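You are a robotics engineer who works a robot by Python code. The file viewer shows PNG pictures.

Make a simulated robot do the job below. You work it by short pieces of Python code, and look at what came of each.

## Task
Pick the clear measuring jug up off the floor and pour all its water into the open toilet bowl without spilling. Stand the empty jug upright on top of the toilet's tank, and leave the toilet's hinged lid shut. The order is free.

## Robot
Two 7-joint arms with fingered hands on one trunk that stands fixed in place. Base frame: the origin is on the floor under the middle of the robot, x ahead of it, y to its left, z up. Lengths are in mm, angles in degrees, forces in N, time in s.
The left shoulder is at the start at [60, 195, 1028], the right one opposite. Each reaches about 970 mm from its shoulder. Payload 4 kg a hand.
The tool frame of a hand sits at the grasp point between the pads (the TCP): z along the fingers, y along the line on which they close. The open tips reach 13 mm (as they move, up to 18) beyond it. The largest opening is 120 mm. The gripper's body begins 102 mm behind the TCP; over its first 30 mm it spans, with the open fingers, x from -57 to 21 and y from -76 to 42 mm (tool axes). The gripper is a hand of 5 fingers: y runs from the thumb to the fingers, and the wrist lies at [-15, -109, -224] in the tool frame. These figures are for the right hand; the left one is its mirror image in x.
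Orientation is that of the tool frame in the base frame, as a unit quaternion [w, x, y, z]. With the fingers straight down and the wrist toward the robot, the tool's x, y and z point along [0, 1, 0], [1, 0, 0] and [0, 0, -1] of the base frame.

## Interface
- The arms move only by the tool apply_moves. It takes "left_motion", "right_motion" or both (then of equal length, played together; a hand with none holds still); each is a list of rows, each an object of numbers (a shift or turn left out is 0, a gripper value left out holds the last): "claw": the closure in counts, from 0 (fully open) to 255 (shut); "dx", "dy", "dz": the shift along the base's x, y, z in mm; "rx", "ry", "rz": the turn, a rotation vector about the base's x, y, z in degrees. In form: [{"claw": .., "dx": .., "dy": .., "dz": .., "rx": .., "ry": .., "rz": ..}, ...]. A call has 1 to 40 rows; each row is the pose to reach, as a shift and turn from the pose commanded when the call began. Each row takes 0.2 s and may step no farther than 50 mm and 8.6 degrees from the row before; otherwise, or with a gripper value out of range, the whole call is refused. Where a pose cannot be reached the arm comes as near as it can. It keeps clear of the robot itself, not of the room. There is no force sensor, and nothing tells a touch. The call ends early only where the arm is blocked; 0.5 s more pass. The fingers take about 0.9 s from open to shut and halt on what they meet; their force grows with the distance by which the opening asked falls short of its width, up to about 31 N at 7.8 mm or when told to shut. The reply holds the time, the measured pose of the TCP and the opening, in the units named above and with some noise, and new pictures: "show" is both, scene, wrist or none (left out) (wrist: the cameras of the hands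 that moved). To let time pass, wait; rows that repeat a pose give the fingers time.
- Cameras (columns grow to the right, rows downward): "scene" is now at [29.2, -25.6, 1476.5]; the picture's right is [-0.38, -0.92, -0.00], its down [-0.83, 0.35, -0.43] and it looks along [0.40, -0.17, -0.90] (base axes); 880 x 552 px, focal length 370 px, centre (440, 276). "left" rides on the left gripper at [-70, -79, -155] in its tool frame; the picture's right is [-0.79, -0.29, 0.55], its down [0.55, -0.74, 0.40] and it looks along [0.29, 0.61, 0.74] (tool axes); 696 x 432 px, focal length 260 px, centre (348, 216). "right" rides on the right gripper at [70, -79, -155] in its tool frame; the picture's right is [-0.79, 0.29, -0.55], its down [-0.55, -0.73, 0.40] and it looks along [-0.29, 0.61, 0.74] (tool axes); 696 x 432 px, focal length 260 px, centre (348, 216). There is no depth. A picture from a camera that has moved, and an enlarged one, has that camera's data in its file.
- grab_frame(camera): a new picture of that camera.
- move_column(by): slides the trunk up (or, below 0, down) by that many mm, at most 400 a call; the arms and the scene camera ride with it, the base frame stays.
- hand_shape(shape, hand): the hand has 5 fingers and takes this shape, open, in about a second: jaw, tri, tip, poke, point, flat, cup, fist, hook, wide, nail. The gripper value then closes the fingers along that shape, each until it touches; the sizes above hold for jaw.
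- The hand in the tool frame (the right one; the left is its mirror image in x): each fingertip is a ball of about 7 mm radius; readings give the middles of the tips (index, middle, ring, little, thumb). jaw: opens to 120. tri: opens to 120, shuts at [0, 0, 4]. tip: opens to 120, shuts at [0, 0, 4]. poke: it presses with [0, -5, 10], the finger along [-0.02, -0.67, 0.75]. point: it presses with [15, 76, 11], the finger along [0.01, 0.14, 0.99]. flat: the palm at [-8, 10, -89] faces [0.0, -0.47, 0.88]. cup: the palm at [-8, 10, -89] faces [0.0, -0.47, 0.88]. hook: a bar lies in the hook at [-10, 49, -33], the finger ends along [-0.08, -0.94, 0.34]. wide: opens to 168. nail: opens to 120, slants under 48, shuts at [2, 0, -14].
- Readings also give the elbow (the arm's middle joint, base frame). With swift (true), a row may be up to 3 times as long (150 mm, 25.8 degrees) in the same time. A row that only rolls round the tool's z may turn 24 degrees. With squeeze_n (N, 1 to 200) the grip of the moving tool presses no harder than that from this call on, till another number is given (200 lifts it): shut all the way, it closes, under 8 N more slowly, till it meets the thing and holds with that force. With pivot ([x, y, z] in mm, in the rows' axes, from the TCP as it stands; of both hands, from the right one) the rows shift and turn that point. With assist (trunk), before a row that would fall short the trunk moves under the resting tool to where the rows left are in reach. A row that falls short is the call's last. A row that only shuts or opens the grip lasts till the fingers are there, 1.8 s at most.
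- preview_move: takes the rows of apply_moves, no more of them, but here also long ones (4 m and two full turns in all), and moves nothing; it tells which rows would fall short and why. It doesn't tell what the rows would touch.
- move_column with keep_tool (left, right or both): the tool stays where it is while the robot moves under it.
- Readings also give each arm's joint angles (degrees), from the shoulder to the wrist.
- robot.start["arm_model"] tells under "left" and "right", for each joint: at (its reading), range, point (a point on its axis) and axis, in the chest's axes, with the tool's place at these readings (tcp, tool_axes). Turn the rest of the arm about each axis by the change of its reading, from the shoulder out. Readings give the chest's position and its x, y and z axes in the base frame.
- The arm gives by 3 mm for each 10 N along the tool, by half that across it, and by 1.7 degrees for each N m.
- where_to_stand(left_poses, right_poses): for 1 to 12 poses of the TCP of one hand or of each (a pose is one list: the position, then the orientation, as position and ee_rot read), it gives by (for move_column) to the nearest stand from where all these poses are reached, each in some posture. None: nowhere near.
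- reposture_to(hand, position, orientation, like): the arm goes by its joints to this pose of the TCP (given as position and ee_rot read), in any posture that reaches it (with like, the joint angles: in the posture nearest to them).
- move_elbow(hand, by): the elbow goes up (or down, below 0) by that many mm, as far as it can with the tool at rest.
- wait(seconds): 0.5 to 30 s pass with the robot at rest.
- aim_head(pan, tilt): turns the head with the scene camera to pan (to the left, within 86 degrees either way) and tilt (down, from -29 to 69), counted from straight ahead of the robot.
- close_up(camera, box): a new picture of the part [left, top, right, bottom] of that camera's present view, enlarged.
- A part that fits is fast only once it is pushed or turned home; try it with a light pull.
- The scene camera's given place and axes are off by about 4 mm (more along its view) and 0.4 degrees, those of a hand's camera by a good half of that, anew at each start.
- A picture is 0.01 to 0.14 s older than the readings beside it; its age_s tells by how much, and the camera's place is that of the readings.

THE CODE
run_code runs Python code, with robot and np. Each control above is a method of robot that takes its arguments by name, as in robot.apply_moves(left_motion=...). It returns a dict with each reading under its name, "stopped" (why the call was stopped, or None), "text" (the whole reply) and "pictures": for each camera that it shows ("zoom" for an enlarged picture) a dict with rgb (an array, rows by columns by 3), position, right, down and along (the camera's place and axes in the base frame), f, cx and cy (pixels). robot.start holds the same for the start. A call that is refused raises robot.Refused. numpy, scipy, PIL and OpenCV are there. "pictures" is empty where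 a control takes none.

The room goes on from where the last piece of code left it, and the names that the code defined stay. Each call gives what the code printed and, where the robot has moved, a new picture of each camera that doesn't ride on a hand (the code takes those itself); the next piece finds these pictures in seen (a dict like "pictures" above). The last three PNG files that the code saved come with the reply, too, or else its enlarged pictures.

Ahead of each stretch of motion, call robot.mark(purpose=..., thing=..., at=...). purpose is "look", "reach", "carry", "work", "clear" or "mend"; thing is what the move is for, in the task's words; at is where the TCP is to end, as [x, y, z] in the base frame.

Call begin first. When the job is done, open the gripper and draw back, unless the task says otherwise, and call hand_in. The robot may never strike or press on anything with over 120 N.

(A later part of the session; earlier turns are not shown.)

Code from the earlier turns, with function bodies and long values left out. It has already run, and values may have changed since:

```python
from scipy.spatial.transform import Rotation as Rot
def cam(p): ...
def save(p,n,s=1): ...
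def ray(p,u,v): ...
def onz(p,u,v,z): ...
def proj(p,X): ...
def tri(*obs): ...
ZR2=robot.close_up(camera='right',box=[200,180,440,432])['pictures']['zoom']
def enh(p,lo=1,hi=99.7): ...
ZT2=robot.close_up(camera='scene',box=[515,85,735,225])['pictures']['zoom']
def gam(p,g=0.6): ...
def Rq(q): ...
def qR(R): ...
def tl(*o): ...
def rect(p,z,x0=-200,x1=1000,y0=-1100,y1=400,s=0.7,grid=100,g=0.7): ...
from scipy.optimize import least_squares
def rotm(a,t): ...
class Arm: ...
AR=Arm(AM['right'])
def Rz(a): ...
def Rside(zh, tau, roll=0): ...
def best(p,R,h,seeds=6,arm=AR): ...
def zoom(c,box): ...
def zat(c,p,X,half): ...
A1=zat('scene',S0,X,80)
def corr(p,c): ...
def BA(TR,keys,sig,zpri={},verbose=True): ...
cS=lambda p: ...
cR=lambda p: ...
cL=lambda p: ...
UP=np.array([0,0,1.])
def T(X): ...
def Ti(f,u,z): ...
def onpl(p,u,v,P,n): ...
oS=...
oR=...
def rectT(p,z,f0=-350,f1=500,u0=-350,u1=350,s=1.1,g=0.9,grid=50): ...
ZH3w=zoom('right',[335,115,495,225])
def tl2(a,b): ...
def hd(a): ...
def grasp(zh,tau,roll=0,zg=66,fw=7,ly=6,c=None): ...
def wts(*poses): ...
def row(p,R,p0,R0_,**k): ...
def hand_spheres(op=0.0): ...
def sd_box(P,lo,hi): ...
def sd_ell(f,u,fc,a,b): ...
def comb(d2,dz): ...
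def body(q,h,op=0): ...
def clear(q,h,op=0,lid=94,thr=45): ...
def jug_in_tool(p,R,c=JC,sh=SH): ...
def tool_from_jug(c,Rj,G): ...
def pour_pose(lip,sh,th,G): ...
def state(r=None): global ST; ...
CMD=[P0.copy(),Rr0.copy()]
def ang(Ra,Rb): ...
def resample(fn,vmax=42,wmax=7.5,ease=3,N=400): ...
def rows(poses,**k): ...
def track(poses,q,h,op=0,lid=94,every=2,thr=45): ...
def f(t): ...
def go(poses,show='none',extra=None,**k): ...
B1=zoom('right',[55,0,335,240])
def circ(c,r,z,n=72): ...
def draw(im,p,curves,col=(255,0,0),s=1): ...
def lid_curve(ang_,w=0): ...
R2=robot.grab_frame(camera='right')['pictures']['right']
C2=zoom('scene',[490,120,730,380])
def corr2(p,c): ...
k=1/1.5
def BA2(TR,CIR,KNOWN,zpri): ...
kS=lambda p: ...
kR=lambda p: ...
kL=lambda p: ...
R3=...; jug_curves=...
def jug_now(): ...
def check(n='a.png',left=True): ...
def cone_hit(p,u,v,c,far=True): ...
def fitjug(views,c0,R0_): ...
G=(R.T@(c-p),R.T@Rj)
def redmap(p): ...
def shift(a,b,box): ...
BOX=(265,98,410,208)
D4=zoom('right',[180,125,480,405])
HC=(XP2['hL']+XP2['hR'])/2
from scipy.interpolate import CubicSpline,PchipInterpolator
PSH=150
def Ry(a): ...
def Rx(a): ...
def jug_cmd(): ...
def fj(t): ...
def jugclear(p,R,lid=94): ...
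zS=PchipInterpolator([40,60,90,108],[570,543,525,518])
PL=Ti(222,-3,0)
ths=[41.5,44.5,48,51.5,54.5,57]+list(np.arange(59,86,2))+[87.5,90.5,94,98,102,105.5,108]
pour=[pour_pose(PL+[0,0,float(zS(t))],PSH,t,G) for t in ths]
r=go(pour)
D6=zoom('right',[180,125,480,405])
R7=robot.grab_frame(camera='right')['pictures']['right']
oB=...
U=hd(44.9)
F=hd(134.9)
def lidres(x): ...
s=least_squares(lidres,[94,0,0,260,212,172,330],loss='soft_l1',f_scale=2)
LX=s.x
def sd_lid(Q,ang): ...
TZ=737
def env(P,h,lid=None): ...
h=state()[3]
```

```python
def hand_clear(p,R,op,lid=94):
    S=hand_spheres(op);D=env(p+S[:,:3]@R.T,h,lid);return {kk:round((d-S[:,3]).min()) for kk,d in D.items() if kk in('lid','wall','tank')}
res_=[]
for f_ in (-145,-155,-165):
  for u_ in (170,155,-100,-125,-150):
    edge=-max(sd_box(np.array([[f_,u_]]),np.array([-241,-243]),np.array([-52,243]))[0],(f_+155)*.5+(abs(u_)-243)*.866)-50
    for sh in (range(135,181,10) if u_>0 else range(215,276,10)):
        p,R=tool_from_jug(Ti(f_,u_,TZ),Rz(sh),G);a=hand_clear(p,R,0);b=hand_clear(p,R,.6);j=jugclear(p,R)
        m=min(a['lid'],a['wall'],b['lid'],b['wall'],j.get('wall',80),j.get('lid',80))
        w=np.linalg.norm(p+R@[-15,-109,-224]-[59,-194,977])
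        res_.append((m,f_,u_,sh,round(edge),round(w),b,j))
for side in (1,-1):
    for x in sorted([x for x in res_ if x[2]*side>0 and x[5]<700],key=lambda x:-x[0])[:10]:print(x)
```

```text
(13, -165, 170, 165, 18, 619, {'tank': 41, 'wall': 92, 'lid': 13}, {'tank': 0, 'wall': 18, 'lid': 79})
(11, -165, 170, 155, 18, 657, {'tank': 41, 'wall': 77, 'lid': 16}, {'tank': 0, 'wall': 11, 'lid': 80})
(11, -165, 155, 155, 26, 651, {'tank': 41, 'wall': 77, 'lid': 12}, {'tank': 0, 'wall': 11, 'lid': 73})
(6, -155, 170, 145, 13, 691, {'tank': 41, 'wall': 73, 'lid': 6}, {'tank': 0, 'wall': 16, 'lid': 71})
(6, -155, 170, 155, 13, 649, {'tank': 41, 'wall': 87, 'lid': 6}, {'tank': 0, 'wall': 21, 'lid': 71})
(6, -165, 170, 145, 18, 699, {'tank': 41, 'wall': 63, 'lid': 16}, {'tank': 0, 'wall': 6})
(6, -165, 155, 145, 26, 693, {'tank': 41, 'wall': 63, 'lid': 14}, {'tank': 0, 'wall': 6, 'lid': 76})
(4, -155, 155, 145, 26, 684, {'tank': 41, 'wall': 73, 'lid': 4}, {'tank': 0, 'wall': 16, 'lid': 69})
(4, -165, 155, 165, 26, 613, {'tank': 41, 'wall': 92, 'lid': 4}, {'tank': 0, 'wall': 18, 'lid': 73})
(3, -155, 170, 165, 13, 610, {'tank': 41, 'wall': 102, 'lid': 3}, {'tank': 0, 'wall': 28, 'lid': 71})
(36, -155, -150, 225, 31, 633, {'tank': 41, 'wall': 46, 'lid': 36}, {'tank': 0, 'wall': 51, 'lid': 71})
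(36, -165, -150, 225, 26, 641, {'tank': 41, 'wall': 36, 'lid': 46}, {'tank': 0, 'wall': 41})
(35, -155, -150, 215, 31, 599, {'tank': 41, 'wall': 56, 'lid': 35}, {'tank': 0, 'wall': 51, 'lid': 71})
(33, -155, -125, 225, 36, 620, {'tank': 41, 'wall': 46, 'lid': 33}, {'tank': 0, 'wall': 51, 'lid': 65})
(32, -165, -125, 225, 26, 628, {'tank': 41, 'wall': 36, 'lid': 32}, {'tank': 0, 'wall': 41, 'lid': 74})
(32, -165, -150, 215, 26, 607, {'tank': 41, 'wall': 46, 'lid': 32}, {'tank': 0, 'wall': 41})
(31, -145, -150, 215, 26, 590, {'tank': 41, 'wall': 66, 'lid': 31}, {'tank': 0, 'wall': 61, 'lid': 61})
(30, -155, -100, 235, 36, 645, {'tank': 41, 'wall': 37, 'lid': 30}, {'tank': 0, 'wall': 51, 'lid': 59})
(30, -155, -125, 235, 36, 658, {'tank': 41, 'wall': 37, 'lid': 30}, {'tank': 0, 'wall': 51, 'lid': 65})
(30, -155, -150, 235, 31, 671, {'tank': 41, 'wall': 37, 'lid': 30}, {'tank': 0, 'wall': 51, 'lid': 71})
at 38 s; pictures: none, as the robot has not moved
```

```python
MID=np.array([0,0,70.])
c0,Rj0=jug_cmd();m0=T(c0+Rj0@MID);print(m0)
PF,PU,PS=-152,-135,222
WP=np.array([ # f,u,z of the jug's middle, spout heading, tilt
 [*m0,PSH,108],
 [178,-35,640,156,62],
 [165,-85,735,178,18],
 [95,-160,865,203,0],
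 [-35,-190,925,218,0],
 [-130,-160,885,PS,0],
 [PF,PU,TZ+70+30,PS,0]])
d=np.r_[0,np.cumsum(np.maximum(np.linalg.norm(np.diff(WP[:,:3],axis=0),axis=1),3*np.abs(np.diff(WP[:,4]))))];d/=d[-1]
spP=CubicSpline(d,WP[:,:3],bc_type='natural');spA=PchipInterpolator(d,WP[:,3:])
def fj(t):
    sh,th=spA(t);Rj=Rz(sh)@Ry(th);return tool_from_jug(Ti(*spP(t))-Rj@MID,Rj,G)
toTank=resample(fj,vmax=32,wmax=7.5,ease=3);print(len(toTank))
track(toTank,state()[2],state()[3],thr=60)
print([jugclear(*x) for x in toTank[::2]])
pe=tool_from_jug(Ti(PF,PU,TZ-3),Rz(PS),G)
print(robot.preview_move(right_motion=rows(toTank[:39]+[pe]))['text'])
```

```text
[178.   10.  607.5]
32
0 [ 299.8 -525.3  602.1] [  6.7 106.1 -37.2  83.1 -60.4  86.2   8.6] 0 0 ['bowl:hand37 44', 'chest:upper46 47']
2 [ 292.7 -530.9  607.6] [  6.7 104.2 -36.   89.1 -64.8  84.6   4.7] 0 0 ['bowl:hand37 44', 'chest:upper46 53']
4 [ 281.8 -540.6  618.8] [  5.5 101.5 -35.7  99.6 -71.7  81.1  -1. ] 0 0 ['bowl:hand37 57']
6 [ 271.8 -551.6  635.4] [  3.9  98.5 -36.8 110.8 -79.9  77.3  -5.7] 0 0 []
8 [ 263.4 -563.4  658.8] [  1.7  95.3 -39.9 122.5 -90.2  73.8  -9.4] 0 0 []
10 [ 257.  -575.3  684.7] [  -0.5   93.3  -45.9  133.3 -104.    71.8  -10.6] 0 0 ['chest:fore45 60']
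12 [ 251.6 -589.   714.3] [  -1.4   92.6  -55.4  142.2 -121.6   72.7  -10.4] 0 0 ['chest:fore45 52']
14 [ 244.8 -610.8  756.4] [  34.8   56.5  -46.7  145.  -162.   107.7  -46.6] 1 0 []
16 [ 239.1 -644.7  808.1] [   9.1  101.9  -92.2  145.  -162.    86.2    1.1] 10 1 []
18 [ 240.2 -684.8  855.4] [  22.8  116.  -111.8  140.2 -162.    93.    17.2] 7 3 ['chest:upper46 15']
20 [ 250.9 -730.2  896.2] [  36.8  116.  -128.2  130.  -162.    97.1   26.9] 3 1 ['chest:upper46 20']
22 [ 274.6 -778.3  926.9] [  43.4  109.1 -134.7  116.9 -162.    97.9   27.8] 0 0 ['chest:upper46 49']
24 [ 313.9 -823.9  939.7] [  46.3  103.1 -136.8  102.5 -162.    94.1   25.4] 0 0 []
26 [ 364.  -857.4  927.4] [  46.9  100.3 -137.2   90.1 -162.    87.1   22. ] 0 0 []
28 [ 410.7 -871.9  890.7] [  45.5  100.4 -135.3   82.  -162.    79.9   17.5] 0 0 ['lid:hand4 48']
30 [ 432.1 -869.8  858.4] [  43.6  101.6 -132.5   79.9 -162.    76.6   13.8] 0 0 ['wall:hand9 58', 'lid:hand3 43']
31 [ 436.  -869.   851.7] [  43.2  101.9 -131.8   79.5 -162.    76.    13. ] 0 0 ['wall:hand9 56', 'lid:hand3 43']
[{}, {}, {}, {}, {}, {}, {}, {}, {}, {}, {'lid': 54}, {'lid': 33}, {'lid': 31}, {'lid': 31}, {'tank': 69, 'wall': 70, 'lid': 50}, {'tank': 37, 'wall': 56, 'lid': 64}]
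right hand would fall short: row 16, 17, 19 (row 16: joint 4, 5 at its end (1 is at the shoulder); short by 11.0 mm and 2.0 degrees; another posture of the arm reaches the last pose; with assist the robot looks for a place from which the rows are in reach)
right fingertips at the last pose, as now bent (base frame): [[443.0, -929.0, 826.0], [441.0, -929.0, 810.0], [433.0, -929.0, 794.0], [415.0, -926.0, 783.0], [436.0, -810.0, 817.0]]
at 38 s; pictures: scene
```

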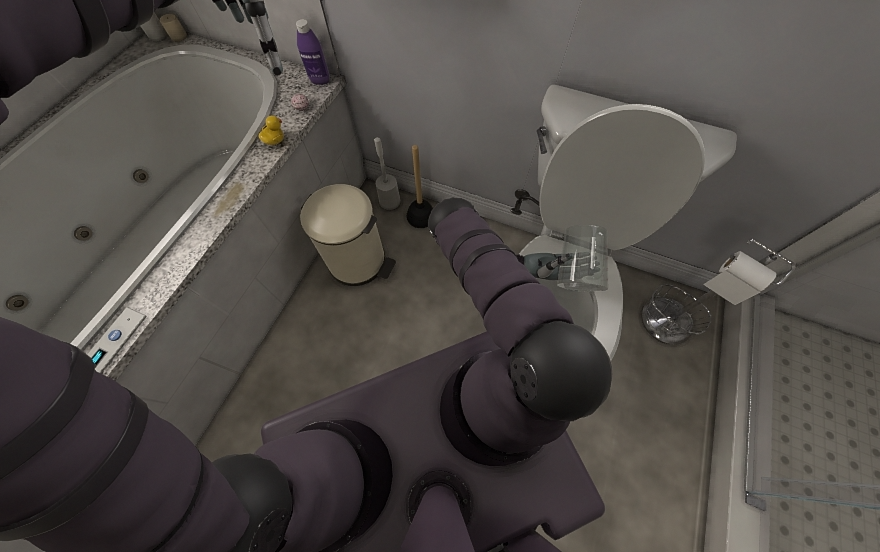

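```python
def vline(obs):
    A=[];b=[]
    for p,u,v in obs:
        o,d=ray(p,u,v);n=np.array([-d[1],d[0]]);n/=np.linalg.norm(n);A.append(n);b.append(n@o[:2])
    x,*_=np.linalg.lstsq(np.array(A),np.array(b),rcond=None);return T(np.r_[x,0]),np.array(A)@x-b
print('seam',vline([(kS(ZT2),164,2),(kS(ZT2),148,60),(kS(ZT2),70,305),(kS(ZT2),33,432),(kR(B1),2*k,321*k),(kR(B1),180*k,441*k),(kR(B1),440*k,637*k),(kR(R2),10*k,185*k),(kR(R2),150*k,281*k),(kR(ZH3w),430,2+0*k)][:-1]))
print('escutcheon',T(tri((kS(A1),856,210),(kR(R2),183*k,303*k),(kR(R3),140*k,258*k))[0]))
print('baseboard foot',T(np.array([onz(kS(C2),u,v,0) for u,v in((70,58),(290,124),(620,227))])))
for f_ in (-155,-162,-168):
  for u_ in (170,160,150):
    edge=-max(sd_box(np.array([[f_,u_]]),np.array([-241,-243]),np.array([-52,243]))[0],(f_+155)*.5+(abs(u_)-243)*.866)-50
    o=[]
    for sh in (150,157,164):
        p,R=tool_from_jug(Ti(f_,u_,TZ),Rz(sh),G);o.append((sh,hand_clear(p,R,0)['lid'],hand_clear(p,R,.5)['lid'],jugclear(p,R)['wall']))
    print(f_,u_,round(edge),o)
save(np.hstack([rectT(kR(ZR2),737,f0=-300,f1=0,u0=0,u1=300,s=2.4,grid=25),rectT(kS(ZT2),737,f0=-300,f1=0,u0=0,u1=300,s=2.4,grid=25)]),'c.png')
```

```text
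seam (array([-271.2,  232.7,    0. ]), array([-0.8,  0.6, -1. ,  1.2,  0.7,  4. , -4.7, -1.2,  1.1]))
escutcheon [-270.   231.8  217.8]
baseboard foot [[-253.7  602.     0. ]
 [-259.5  186.6    0. ]
 [-259.3 -369.5    0. ]]
-155 170 13 [(150, 14, 8, 18), (157, 11, 8, 22), (164, 4, 4, 27)]
-155 160 22 [(150, 11, 5, 18), (157, 4, 4, 22), (164, 2, 2, 27)]
-155 150 31 [(150, 6, 5, 18), (157, 0, 0, 22), (164, -5, -5, 27)]
-162 170 17 [(150, 20, 15, 11), (157, 15, 15, 15), (164, 10, 10, 20)]
-162 160 25 [(150, 18, 12, 11), (157, 10, 10, 15), (164, 7, 7, 20)]
-162 150 29 [(150, 12, 12, 11), (157, 7, 7, 15), (164, 0, 0, 20)]
-168 170 20 [(150, 26, 20, 5), (157, 20, 20, 9), (164, 16, 16, 14)]
-168 160 23 [(150, 22, 18, 5), (157, 15, 15, 9), (164, 10, 10, 14)]
-168 150 23 [(150, 17, 17, 5), (157, 13, 13, 9), (164, 5, 5, 14)]
at 38 s; pictures: c.png
```

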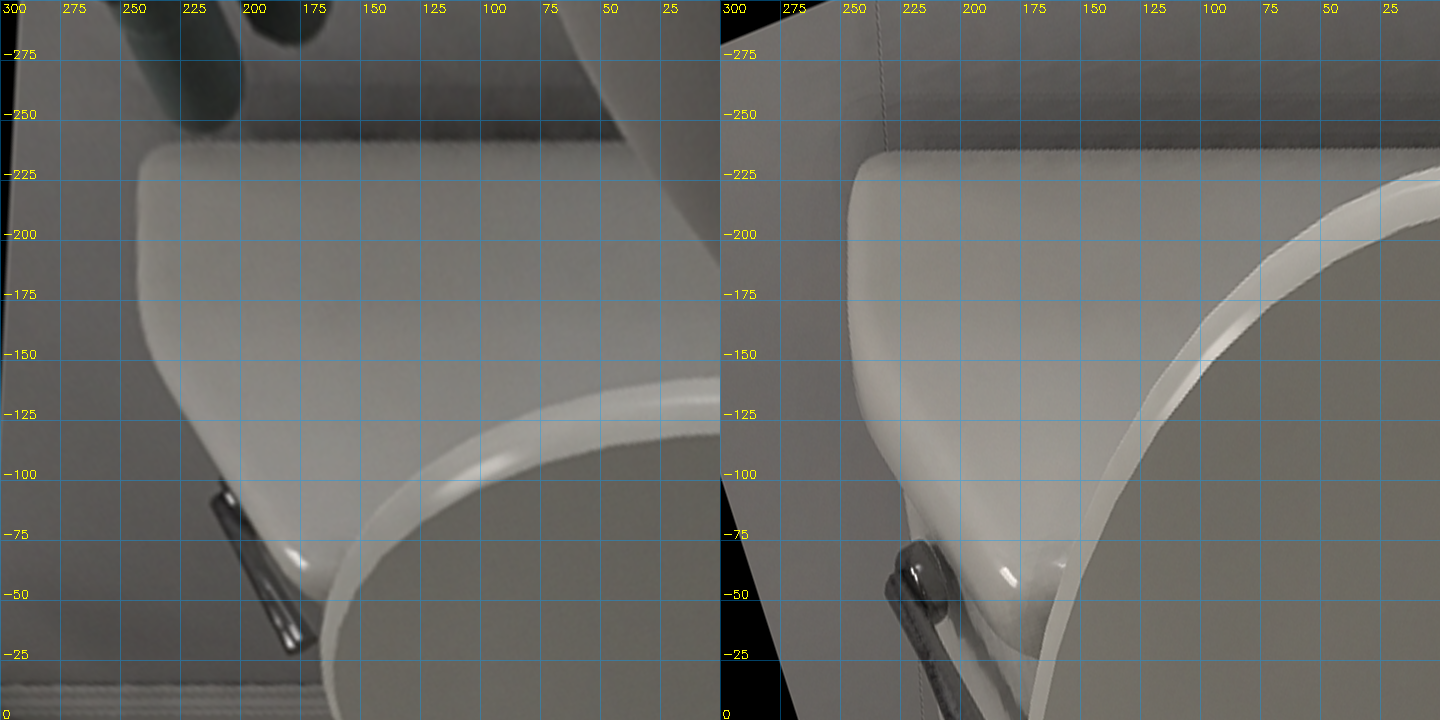

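```python
_env=env
def env(P,h,lid=None):
    D=_env(P,h,lid);D['wall']=D['wall']+6;return D
PF,PU,PS=-166,163,155
WP=np.array([
 [*m0,PSH,108],
 [172,22,635,152,62],
 [150,85,715,157,15],
 [85,200,825,163,0],
 [-45,255,870,163,0],
 [-145,228,860,158,0],
 [PF,PU+12,TZ+70+24,PS,0]])
d=np.r_[0,np.cumsum(np.maximum(np.linalg.norm(np.diff(WP[:,:3],axis=0),axis=1),3*np.abs(np.diff(WP[:,4]))))];d/=d[-1]
spP=CubicSpline(d,WP[:,:3],bc_type='natural');spA=PchipInterpolator(d,WP[:,3:])
toTank=resample(fj,vmax=30,wmax=7.5,ease=4);print(len(toTank))
track(toTank,state()[2],state()[3],thr=60)
print([jugclear(*x) for x in toTank[::2]])
print([hand_clear(*x,0)['lid'] for x in toTank])
pe=tool_from_jug(Ti(PF,PU,TZ-3),Rz(PS),G)
print(robot.preview_move(right_motion=rows(toTank[:39]+[pe]))['text'])
```

```text
34
0 [ 301.2 -524.2  601.9] [  6.7 106.1 -37.2  82.8 -60.3  86.4   8.7] 0 0 ['bowl:hand37 44', 'chest:upper46 47']
2 [ 301.1 -524.   606.2] [  6.5 104.5 -35.5  86.8 -63.5  86.1   4.8] 0 0 ['bowl:hand37 46', 'chest:upper46 52']
4 [ 302.3 -523.6  615.2] [  5.  101.8 -33.9  94.4 -68.1  84.3  -2.7] 0 0 ['bowl:hand37 57']
6 [ 307.2 -522.1  628.6] [  2.6  98.1 -32.8 103.3 -72.8  81.9 -11.5] 0 0 []
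8 [ 317.3 -518.7  647.3] [ -0.6  93.1 -32.2 112.5 -77.3  79.3 -21.5] 0 0 []
10 [ 331.4 -513.8  668.8] [ -4.4  87.1 -32.3 121.2 -81.5  76.4 -33. ] 0 0 []
12 [ 350.5 -507.   694. ] [ -8.8  79.8 -33.3 128.9 -85.2  73.6 -47. ] 0 0 []
14 [ 382.1 -494.4  731.1] [-14.8  70.1 -34.9 134.7 -87.   71.6 -64.6] 0 0 []
16 [ 421.3 -478.6  771.6] [-21.   61.9 -36.8 136.4 -86.4  71.4 -79.9] 0 0 []
18 [ 464.6 -466.1  808.9] [-25.9  55.8 -38.8 134.5 -85.4  71.7 -94.2] 0 0 []
20 [ 512.9 -461.8  841.3] [ -28.3   52.9  -40.4  128.4  -83.4   72.1 -105.8] 0 0 []
22 [ 565.  -471.1  865.7] [ -27.4   53.4  -41.7  119.   -81.7   72.  -115.1] 0 0 []
24 [ 615.8 -495.6  880.5] [ -23.8   55.7  -42.6  107.9  -80.9   70.6 -123.1] 0 0 []
26 [ 659.6 -533.6  886.2] [ -17.8   59.3  -42.8   95.6  -80.    68.8 -130.4] 0 0 []
28 [ 689.7 -582.9  881.4] [  -9.4   64.5  -41.5   80.1  -76.5   69.3 -138.5] 0 0 ['lid:hand23 59']
30 [ 685.9 -630.4  862.3] [  -2.7   67.9  -40.9   72.2  -75.4   69.  -140.9] 0 0 ['lid:hand22 41']
32 [ 673.1 -652.8  848.5] [  -0.1   68.7  -41.    71.4  -75.6   68.2 -140.1] 0 0 ['lid:hand21 30']
33 [ 670.4 -657.1  845.7] [   0.4   68.9  -40.9   71.3  -75.7   68.  -139.8] 0 0 ['lid:hand21 28']
[{}, {}, {}, {}, {}, {}, {}, {'lid': 74}, {'lid': 64}, {'lid': 68}, {'lid': 61}, {'tank': 64, 'lid': 49}, {'tank': 65, 'lid': 53}, {'tank': 65, 'lid': 64}, {'tank': 60, 'wall': 57}, {'tank': 41, 'wall': 25}, {'tank': 27, 'wall': 17}]
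[128, 131, 136, 143, 150, 157, 164, 170, 177, 178, 172, 166, 160, 154, 148, 142, 140, 140, 141, 127, 113, 99, 87, 77, 69, 66, 62, 60, 59, 51, 41, 35, 30, 28]
every row is in reach
right fingertips at the last pose, as now bent (base frame): [[606.0, -696.0, 826.0], [606.0, -694.0, 810.0], [602.0, -686.0, 794.0], [598.0, -669.0, 783.0], [713.0, -643.0, 817.0]]
at 38 s; pictures: scene
```

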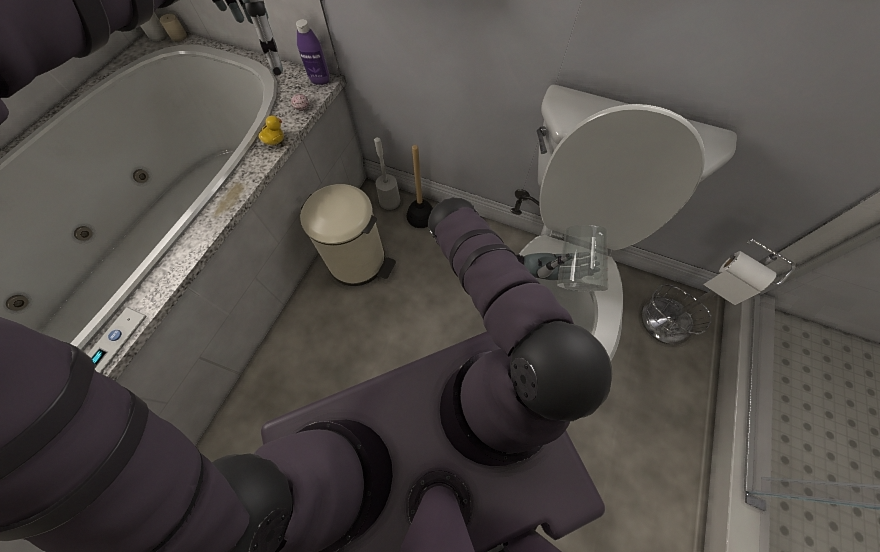

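```python
robot.mark(purpose='carry',thing='empty jug',at=[float(a) for a in pe[0]])
r=go(toTank);print(r['right_fingertips'],r['right_elbow'])
D7=zoom('right',[180,125,480,405]);print(shift(D4,D7,BOX))
R8=robot.grab_frame(camera='right')['pictures']['right'];c,Rj=jug_now();print('jug',T(c),np.round(Rj[:,2],3))
def lid_curve(ang_,w=0):
    b=np.radians(ang_);e=np.cos(b)*F+np.sin(b)*UP;n=-np.sin(b)*F+np.cos(b)*UP
    return np.array([HC+e*(LX[3]+(LX[4] if abs(t)<np.pi/2 else LX[6])*np.cos(t))+U*(LX[2]+LX[5]*np.sin(t))+n*(w+LX[1]) for t in np.linspace(-2.3,2.3,90)])
tank=np.array([Ti(f,u,TZ) for f,u in((-52,-175),(-155,-243),(-241,-243),(-241,243),(-155,243),(-52,178))])
save(draw(enh(R8),kR(R8),jug_curves(c,Rj)+[tank,lid_curve(LX[0]),lid_curve(LX[0],14)],s=1.5),'a.png');save(enh(D7),'b.png',1.5)
E1=zoom('scene',[490,30,690,170]);save(draw(enh(E1),kS(E1),jug_curves(c,Rj)[:2]+[tank,lid_curve(LX[0])]),'c.png')
```

```text
t 45.9 p [ 667.9 -655.3  846.5] err [-2.5  1.8  0.8] 0.5 q [   1.3   66.4  -37.4   73.5  -78.9   70.2 -138.4] h -51.1 w 107.7
[[6.0, 63.0, 4.6], [-11.4, 61.6, 5.3], [-27.8, 61.5, -0.3], [-42.2, 57.1, -15.1], [-0.3, -58.0, 5.9]] [394.0, -261.9, 1075.0]
(1.49, -0.86, 0.92)
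jug [-162.6  175.   761.7] [-0. -0.  1.]
at 46 s; pictures: scene, a.png, b.png, c.png
```

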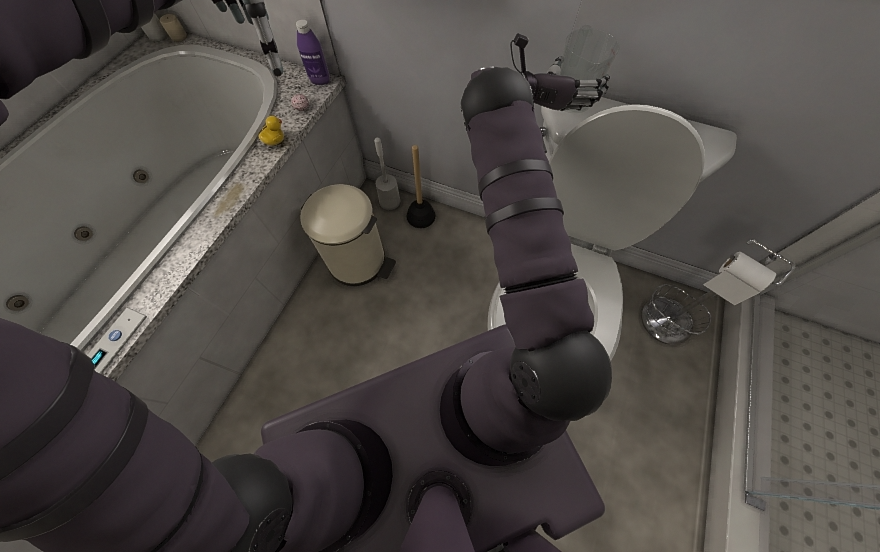

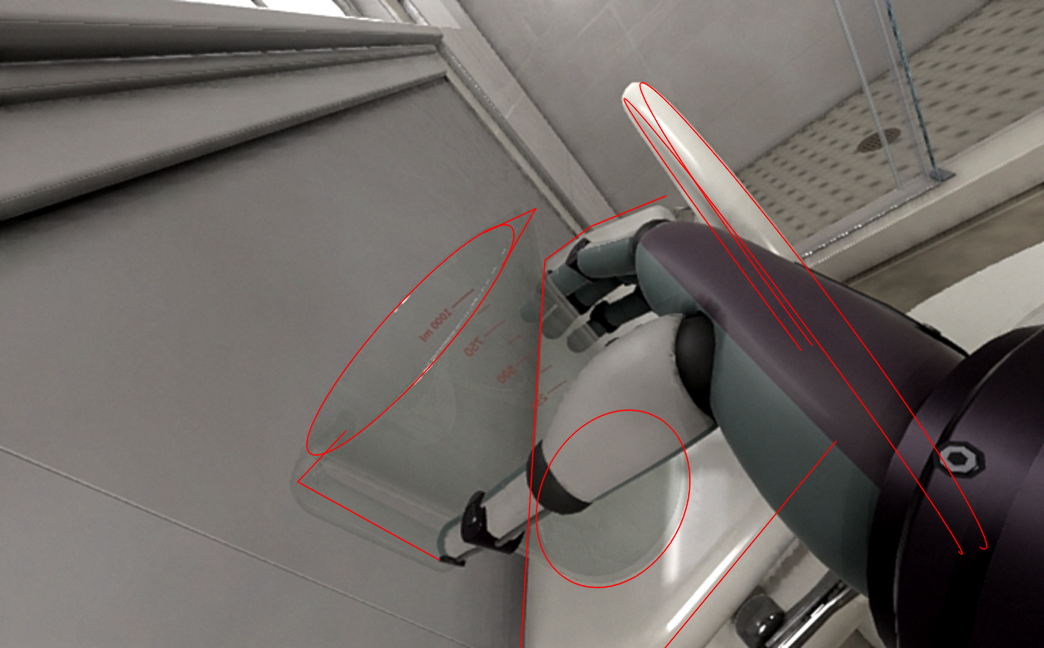

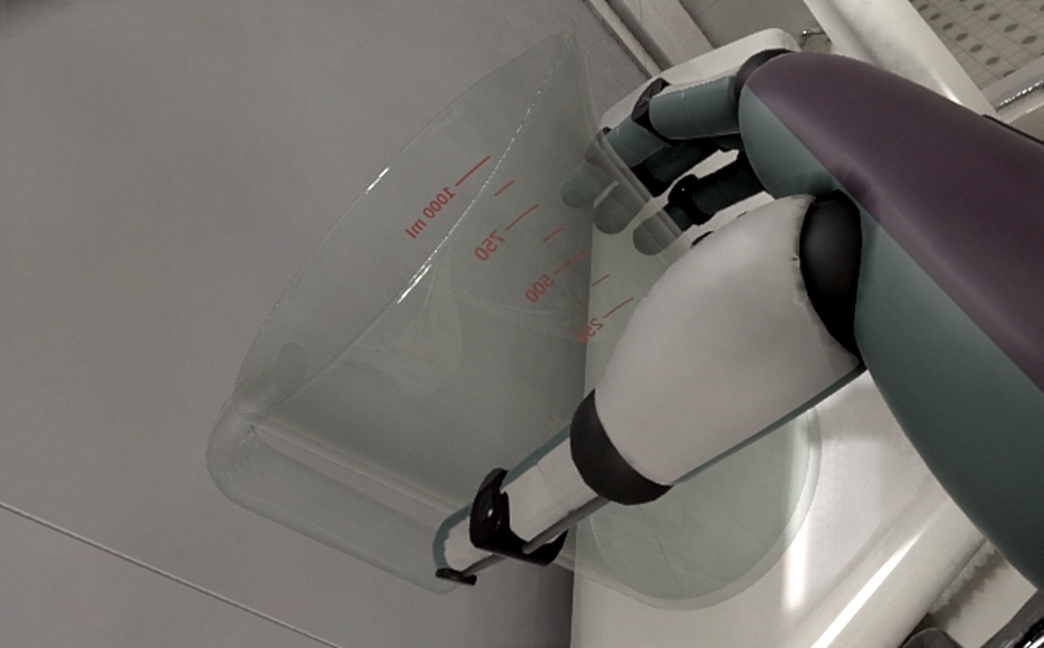

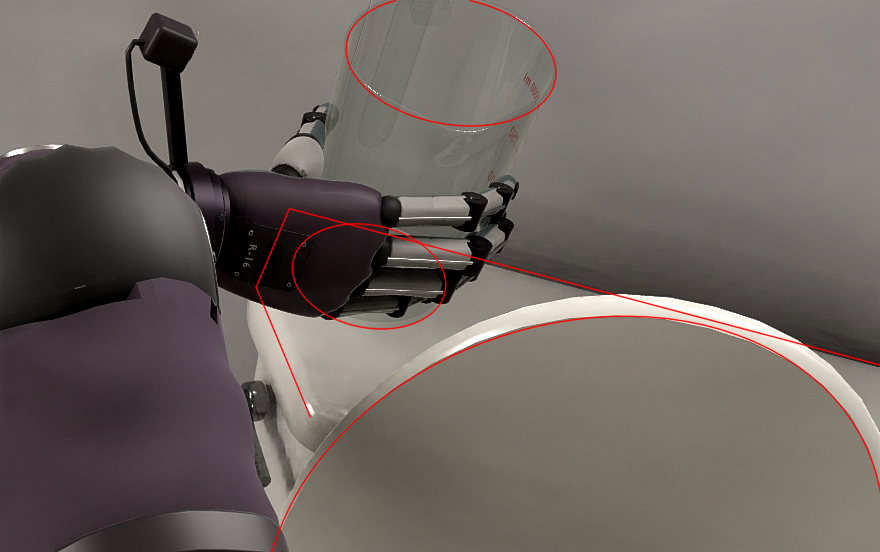

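```python
vR=dict(p=kR(D7),mk=[(456.5,185),(489,156.5),(506,230),(537,204),(555,274),(585,251)],sp=(572,32),rim=[(378,180),(325,235),(265,322),(233,402),(300,385),(402,298),(428,268)],foot=[(690,609),(740,590),(790,540),(819,470),(630,598)])
c,Rj=fitjug([vR],*jug_now());print(T(c))
def edge_fz(p,pts,us):
    o=T(p['position']);ds=[np.array([d@F,d@U,d[2]]) for d in (ray(p,*x)[1] for x in pts)]
    n=np.cross(ds[0],ds[-1]);n/=np.linalg.norm(n)
    return [[round(float(o[0]-(n[1]*(u-o[1])+n[2]*(z-o[2]))/n[0]),1) for z in (725,731,737,743)] for u in us]
print('hand now',T(kR(D7)['position']),edge_fz(kR(D7),[(594,225*1),(571,640)] and [(594*k,225*k),(571*k,640*k)],[200,100,0]))
print('scene0',edge_fz(kS(ZT2),[(160,65),(420,135)],[200,100,0]))
print('scene now',edge_fz(kS(E1),[(505,270),(590,294)],[200,100,0]))
print('hand0',edge_fz(kR(ZR2),[(393,45),(432,145)],[200,100,0]))
E2=zoom('right',[330,300,600,432]);save(enh(E2,30,99.9),'a.png',1.5)
```

```text
cost 3.6 26 c [ 666.8 -660.8  761.1] axis [0.008, -0.012, 1.0] tilt 0.8 spout hd 154.9
[-162.6  173.7  761.1]
hand now [-56.1 302.9 939.8] [[-248.9, -243.5, -238.1, -232.7], [-248.9, -243.5, -238.1, -232.7], [-248.9, -243.5, -238.1, -232.7]]
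scene0 [[-253.5, -245.6, -237.7, -229.8], [-253.9, -246.0, -238.1, -230.2], [-254.4, -246.5, -238.6, -230.7]]
scene now [[-256.0, -247.5, -239.1, -230.6], [-253.6, -245.1, -236.7, -228.2], [-251.2, -242.7, -234.2, -225.8]]
hand0 [[-252.5, -247.2, -241.9, -236.6], [-253.0, -247.7, -242.4, -237.2], [-253.6, -248.3, -243.0, -237.7]]
at 46 s; pictures: a.png
```

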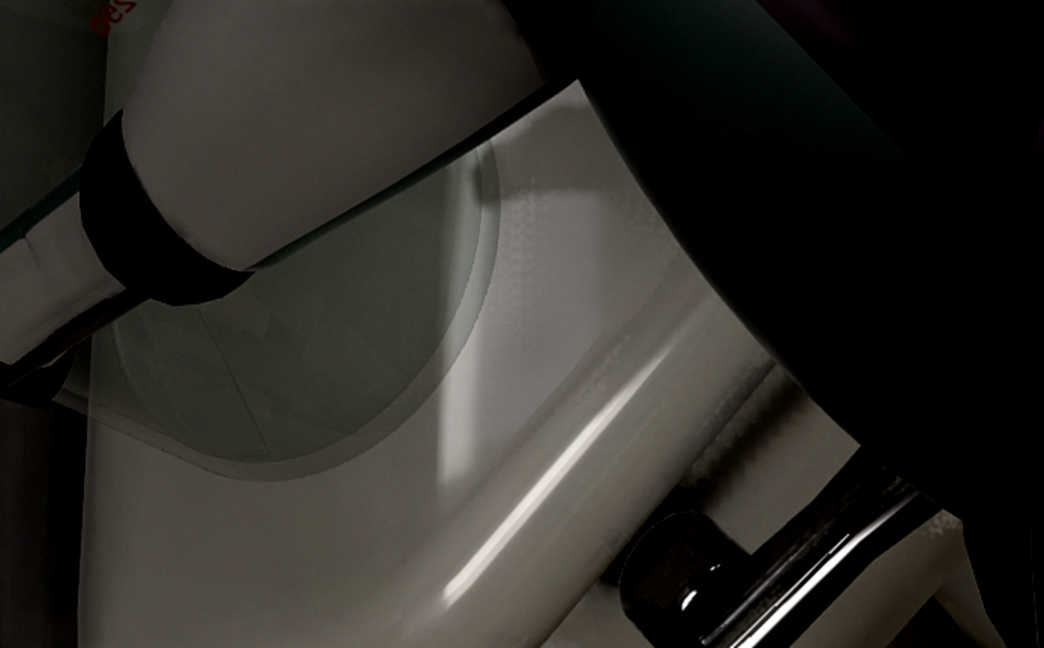

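```python
p,R,q,h=state();G=(R.T@(c-p),R.T@Rj)
offp=p-CMD[0];offR=R@CMD[1].T
pt,Rt=tool_from_jug(Ti(-165,160,735.5),Rz(PS),G);print(hand_clear(pt,Rt,0),hand_clear(pt,Rt,.5),jugclear(pt,Rt))
pt=pt-offp;Rt=offR.T@Rt
def lerp(A,B,t,tz=None):
    rv=Rot.from_matrix(B[1]@A[1].T).as_rotvec();p=A[0]+(B[0]-A[0])*t
    if tz is not None:p[2]=A[0][2]+(B[0][2]-A[0][2])*tz
    return p,Rot.from_rotvec(rv*t).as_matrix()@A[1]
A=(CMD[0].copy(),CMD[1].copy())
r=go([lerp(A,(pt,Rt),t,tz) for t,tz in((.25,.12),(.65,.38),(.92,.62),(1,.8),(1,.92),(1,1))]);print(r['right_fingertips'])
D8=zoom('right',[180,125,480,405]);print(shift(D7,D8,BOX));c,Rj=jug_now();print('jug',T(c),np.round(Rj[:,2],3).tolist())
save(enh(D8),'a.png',1.5);E3=zoom('right',[330,300,600,432]);save(enh(E3,30,99),'b.png',1.5);save(enh(zoom('scene',[540,60,650,140])),'c.png')
```

```text
{'tank': 37, 'wall': 79, 'lid': 14} {'tank': 39, 'wall': 83, 'lid': 14} {'tank': -2, 'wall': 17, 'lid': 74}
t 48.1 p [ 660.7 -665.   820.6] err [-1.   2.5  0.5] 0.6 q [   2.9   68.7  -38.    73.5  -79.7   69.  -135.3] h -51.1 w 107.7
[[6.0, 63.0, 4.6], [-11.4, 61.6, 5.3], [-27.8, 61.5, -0.3], [-42.2, 57.1, -15.1], [0.2, -58.1, 4.6]]
(-0.09, -0.1, 0.98)
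jug [-165.2  161.   735.3] [0.008, 0.001, 1.0]
at 48 s; pictures: scene, a.png, b.png, c.png
```

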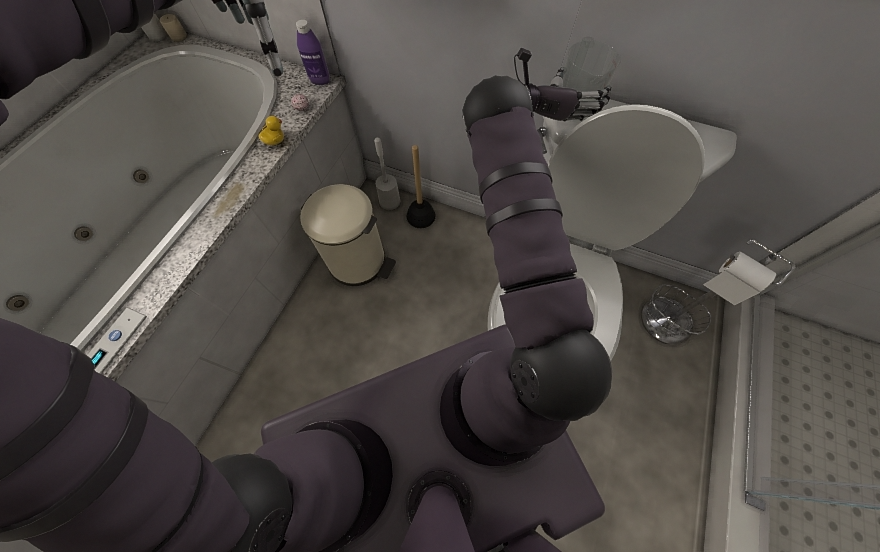

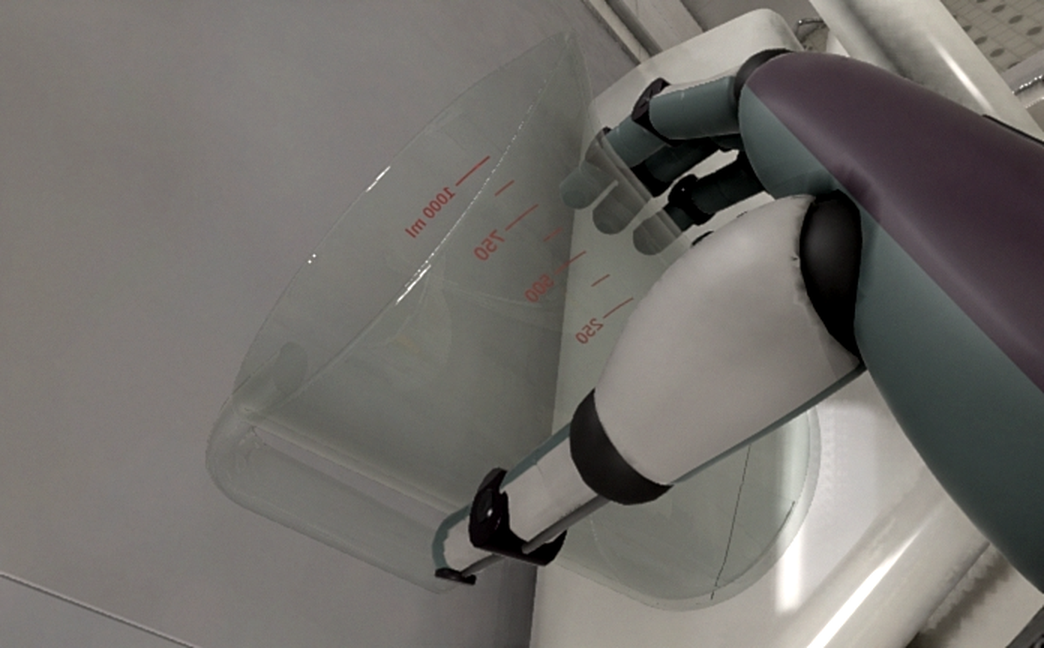

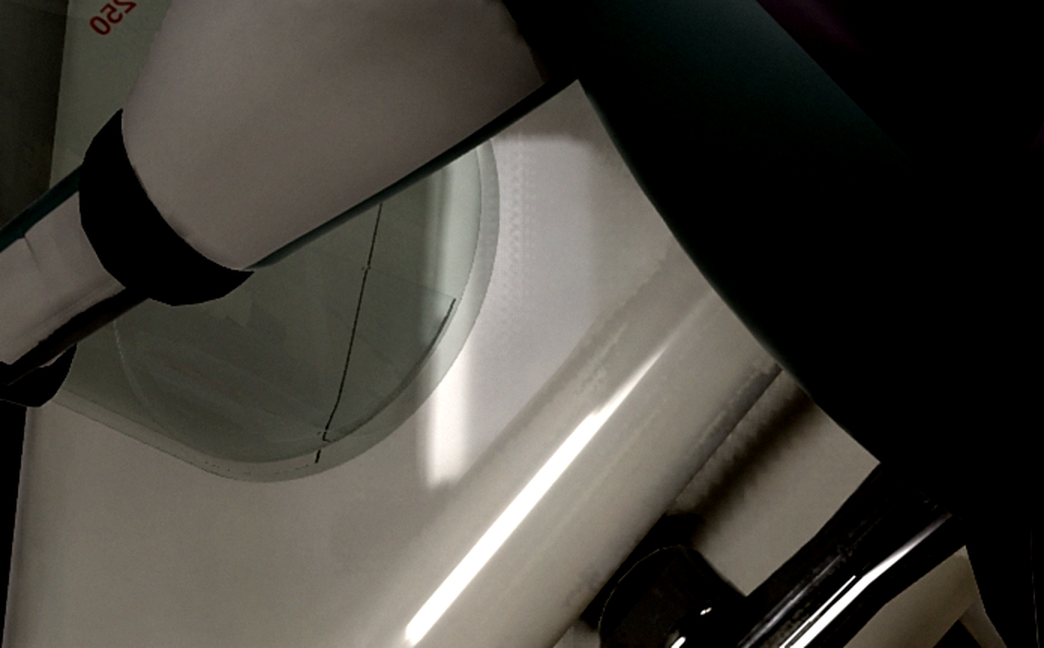

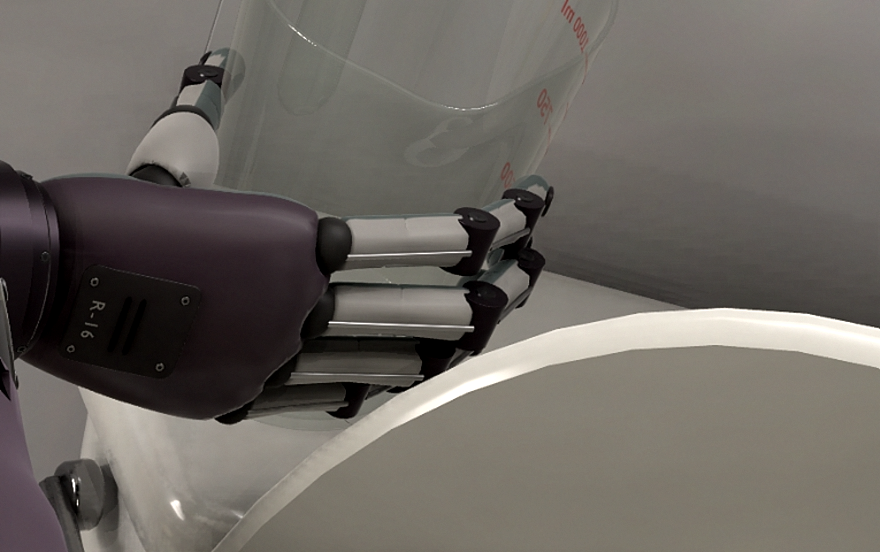

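```python
pb=state()[0]
r=go([(CMD[0]+[0,0,-1.5],CMD[1]),(CMD[0]+[0,0,-2.5],CMD[1])]);print(r['right_fingertips'],state()[0]-pb)
D9=zoom('right',[180,125,480,405]);print(shift(D8,D9,BOX));c,Rj=jug_now();print('jug',T(c),np.round(Rj[:,2],3).tolist())
E4=zoom('right',[330,300,600,432]);save(enh(E4,30,99),'b.png',1.5)
```

```text
t 48.5 p [ 660.8 -665.3  820.4] err [-0.9  2.2  2.8] 0.6 q [   3.    68.8  -38.    73.4  -79.7   69.  -135.3] h -51.1 w 107.7
[[6.0, 63.0, 4.6], [-11.4, 61.6, 5.3], [-27.8, 61.5, -0.3], [-42.2, 57.1, -15.1], [0.2, -58.1, 4.6]] [ 0.1 -0.3 -0.2]
(-0.02, 0.06, 0.99)
jug [-165.5  160.8  735.1] [0.008, 0.001, 1.0]
at 49 s; pictures: scene, b.png
```

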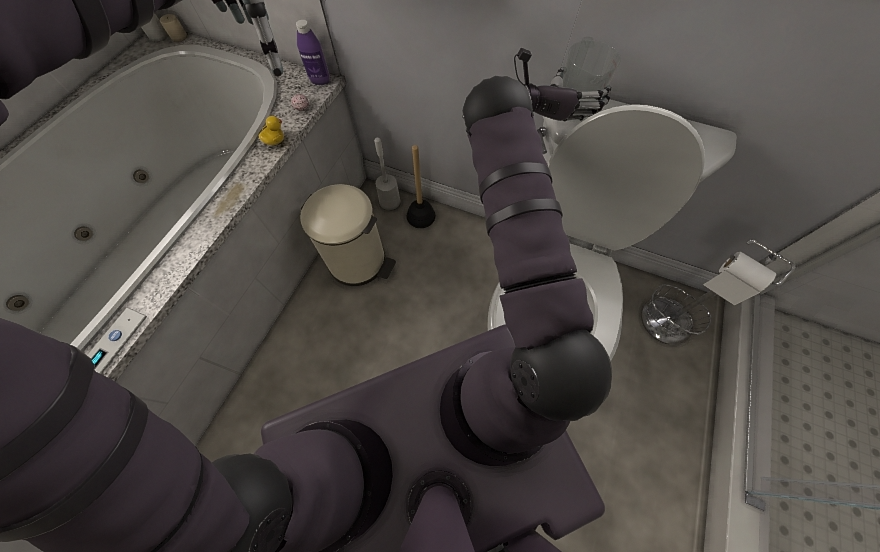

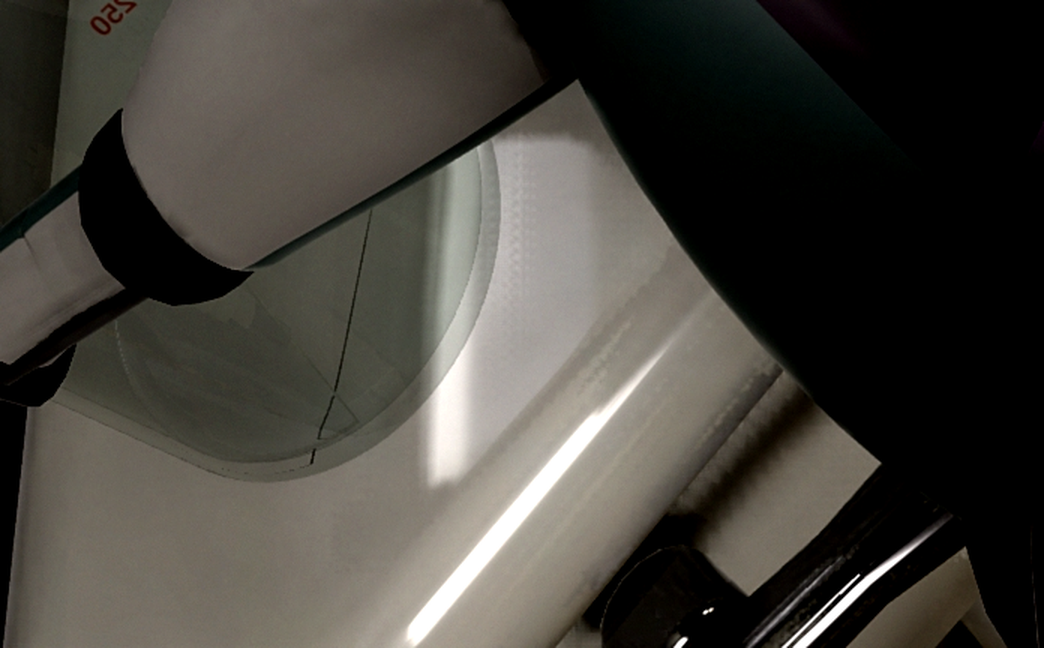

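```python
JP,JR=jug_now();JR=Rz(155);JP[2]=735.5
def seg_d(P,a,b):
    a=np.array(a,float);b=np.array(b,float);t=np.clip((P-a)@(b-a)/((b-a)@(b-a)),0,1);return np.linalg.norm(P-a-t[:,None]*(b-a),axis=1)
def sd_jug(P):
    Q=(P-JP)@JR;d=comb(np.hypot(Q[:,0],Q[:,1])-(50+9*np.clip(Q[:,2],0,142.5)/142.5),Q[:,2]-142.5)
    for a,b,r_ in(([52,0,100],[69,0,141],2),([48,33,141],[69,0,141],2),([48,-33,141],[69,0,141],2),([-58,0,128],[-94,0,126],10),([-94,0,126],[-95,0,36],10)):
        d=np.minimum(d,seg_d(Q,a,b)-r_)
    return d
def r2(v,a): a=np.radians(a);return np.array([v[0]*np.cos(a)-v[1]*np.sin(a),v[0]*np.sin(a)+v[1]*np.cos(a)])
_hs=hand_spheres
def hand_spheres(op=0.):
    # op>=0 as before; op<0: opening=120*(1+op)
    if op>=0:return _hs(op)
    S=_hs(0);w=120*(1+op);a=np.degrees(np.arcsin(29/99.3)-np.arcsin((w/2+7-38)/99.3));M=np.array([38,-90.])
    for i in range(5,25):
        S[i,1:3]=M+r2(S[i,1:3]-M,a)
    B=np.array([-19,-108.]);a=np.degrees(np.arcsin(48/120)-np.arcsin((w/2+7-19)/116))
    for i,f_ in zip(range(1,5),(.7,.7,.85,1)): S[i,1:3]=B+r2(S[i,1:3]-B,-a*f_)*(1 if i<4 else 1+op*.06)
    return S
def dense(S):
    o=[S]
    for ch in [range(0,5)]+[range(5+5*j,10+5*j) for j in range(4)]:
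        ch=list(ch);o+=[(S[ch[:-1]]*t+S[ch[1:]]*(1-t)) for t in (1/3,2/3)]
    return np.vstack(o)
def hc(p,R,op,lid=None):
    S=dense(hand_spheres(op));P=p+S[:,:3]@R.T;D=env(P,h,lid);D['jug']=sd_jug(P)
    Q=T(P);D['sill']=sd_box(Q,np.array([-300,-400,1010]),np.array([-215,330,1130]))
    return {kk:float((d-S[:,3]).min()) for kk,d in D.items()}
def fmt(d,thr=40):return {kk:round(v) for kk,v in d.items() if v<thr}
print(np.round(hand_spheres(32/120-1)[:10],0))
p,R,q,h=state()
print('closed',fmt(hc(p,R,-.1)));
for op in (.3,.5,.7,1):print(op,fmt(hc(p,R,op)))
out=[]
for hdg in (60,80,100,120):
  for el in (30,45,60,75,90):
    d=hd(hdg)*np.cos(np.radians(el))+UP*np.sin(np.radians(el))
    for op in (.5,.8):
        Ds=[hc(p+d*s_,R,op) for s_ in np.arange(5,150,8)]
        out.append((round(min(x['jug'] for x in Ds)),round(min(x['lid'] for x in Ds)),hdg,el,op))
print(sorted(out,key=lambda x:-min(x[0],x[1]))[:12])
def lidframe(a):
    b=np.radians(a);return np.cos(b)*F+np.sin(b)*UP,np.sin(b)*F-np.cos(b)*UP   # e, underside normal
def lidpose(a,t,gam_,al,depth,wn=0):
    e,n=lidframe(a);tt=np.radians(t);g=np.radians(gam_);al=np.radians(al)
    E=HC+e*(LX[3]+LX[4]*np.cos(tt))+U*(LX[2]+LX[5]*np.sin(tt))-n*(LX[1]+6.5)
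    no=e*np.cos(tt)/LX[4]+U*np.sin(tt)/LX[5];no/=np.linalg.norm(no)
    m=-(np.cos(g)*e+np.sin(g)*U);z=np.cos(al)*m+np.sin(al)*n;y=-np.sin(al)*m+np.cos(al)*n
    return E-no*depth+n*wn,np.c_[np.cross(y,z),y,z]
for t,g in((25,30),(35,45),(45,55),(45,70),(55,70)):
  for al in (-30,-18):
    p1,R1_=lidpose(LX[0],t,g,al,22);q1,e,ea=AR.ik(p1,R1_,[0,55,-25,80,-60,70,-150],h,ctr=.1)
    print(t,g,al,q1,round(e),round(ea),fmt(hc(p1,R1_,-.5),60),clear(q1,h,-.5,None,40))
  p1,R1_=lidpose(2,t,g,32,20);q1,e,ea=AR.ik(p1,R1_,[0,80,-25,90,-20,50,-60],h,ctr=.1);print('   end',q1,round(e),round(ea),clear(q1,h,-.73,2,40))
```

```text
[[   2.  -19. -108.   17.]
 [   2.  -23.  -80.   17.]
 [   2.  -26.  -53.   13.]
 [   2.  -28.  -13.   10.]
 [   0.  -23.    7.    8.]
 [  12.   38.  -90.   10.]
 [  10.   42.  -63.   10.]
 [   9.   45.  -36.   10.]
 [   8.   36.   -7.   10.]
 [   6.   23.    8.    8.]]
closed {'tank': 36, 'lid': 15, 'jug': -7}
0.3 {'tank': 38, 'lid': 15, 'jug': 3}
0.5 {'tank': 39, 'lid': 14, 'jug': 5}
0.7 {'tank': 40, 'lid': 13, 'jug': 6}
1 {'lid': 11, 'jug': 9}
[(8, 11, 80, 75, 0.8), (8, 8, 100, 75, 0.8), (6, 6, 100, 60, 0.5), (5, 13, 60, 75, 0.8), (5, 13, 100, 75, 0.5), (5, 11, 120, 75, 0.5), (8, 5, 120, 75, 0.8), (4, 13, 60, 90, 0.8), (4, 7, 80, 60, 0.8), (4, 13, 80, 90, 0.8), (4, 13, 100, 90, 0.8), (4, 13, 120, 90, 0.8)]
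25 30 -30 [  16.7   40.7  -14.8   71.7  -33.1   82.2 -148.9] 0 0 {'lid': 8} ['lid:hand3 9']
25 30 -18 [  22.1   52.1  -11.2   48.8  -28.7  101.9 -155. ] 0 0 {'lid': 10, 'jug': 59} ['lid:hand3 13']
   end [-42.7 115.6 -15.2 131.3  22.4 -43.4 -72.8] 0 0 ['bowl:hand13 -9', 'lid:hand4 1', 'chest:hand37 -81']
35 45 -30 [  10.8   50.6  -20.1   68.9  -38.8   87.1 -141.8] 0 0 {'lid': 8, 'jug': 47} ['lid:hand3 9']
35 45 -18 [  17.4   62.1  -16.4   43.8  -34.3  106.5 -149.1] 0 0 {'lid': 10, 'jug': 41} ['lid:hand3 13']
   end [-45.4 111.7 -21.7 129.8   7.8 -31.3 -47.6] 0 0 ['bowl:hand13 -10', 'lid:hand4 1', 'chest:hand37 -19']
45 55 -30 [   8.6   59.7  -22.8   64.   -41.3   91.7 -138.1] 0 0 {'tank': 56, 'lid': 8, 'jug': 47} ['lid:hand3 9']
45 55 -18 [  17.8   72.2  -14.1   34.6  -42.   113.  -145.7] 0 0 {'lid': 10, 'jug': 45} ['lid:hand3 13']
   end [-38.4 105.3 -26.5 126.1   1.2 -22.3 -41.6] 0 0 ['bowl:hand18 -11', 'lid:hand4 1', 'chest:hand38 -12']
45 70 -30 [   7.5   69.1  -28.2   58.9  -45.5   98.3 -136.5] 0 0 {'tank': 57, 'lid': 7, 'jug': 47} ['lid:hand3 8']
45 70 -18 [  12.1   84.   -44.5   30.1  -26.7  113.  -150.2] 7 1 {'lid': 10, 'jug': 44} ['lid:hand3 7']
   end [-29.5  99.1 -27.7 122.8  -0.3 -14.  -36.1] 0 0 ['bowl:hand18 -11', 'lid:hand4 1', 'chest:hand38 3']
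55 70 -30 [   8.4   73.6  -26.8   53.8  -44.9  100.  -135.8] 0 0 {'tank': 40, 'lid': 8, 'jug': 44} ['tank:hand4 40', 'lid:hand3 9']
55 70 -18 [  12.4   84.2  -32.9   30.5  -35.5  113.  -145.6] 9 4 {'tank': 37, 'lid': 10, 'jug': 43} ['tank:hand4 40', 'lid:hand3 7']
   end [-27.4  97.  -29.5 119.6  -3.6  -9.9 -36. ] 0 0 ['bowl:hand18 -12', 'lid:hand4 1', 'chest:hand38 32']
at 49 s; pictures: none, as the robot has not moved
```

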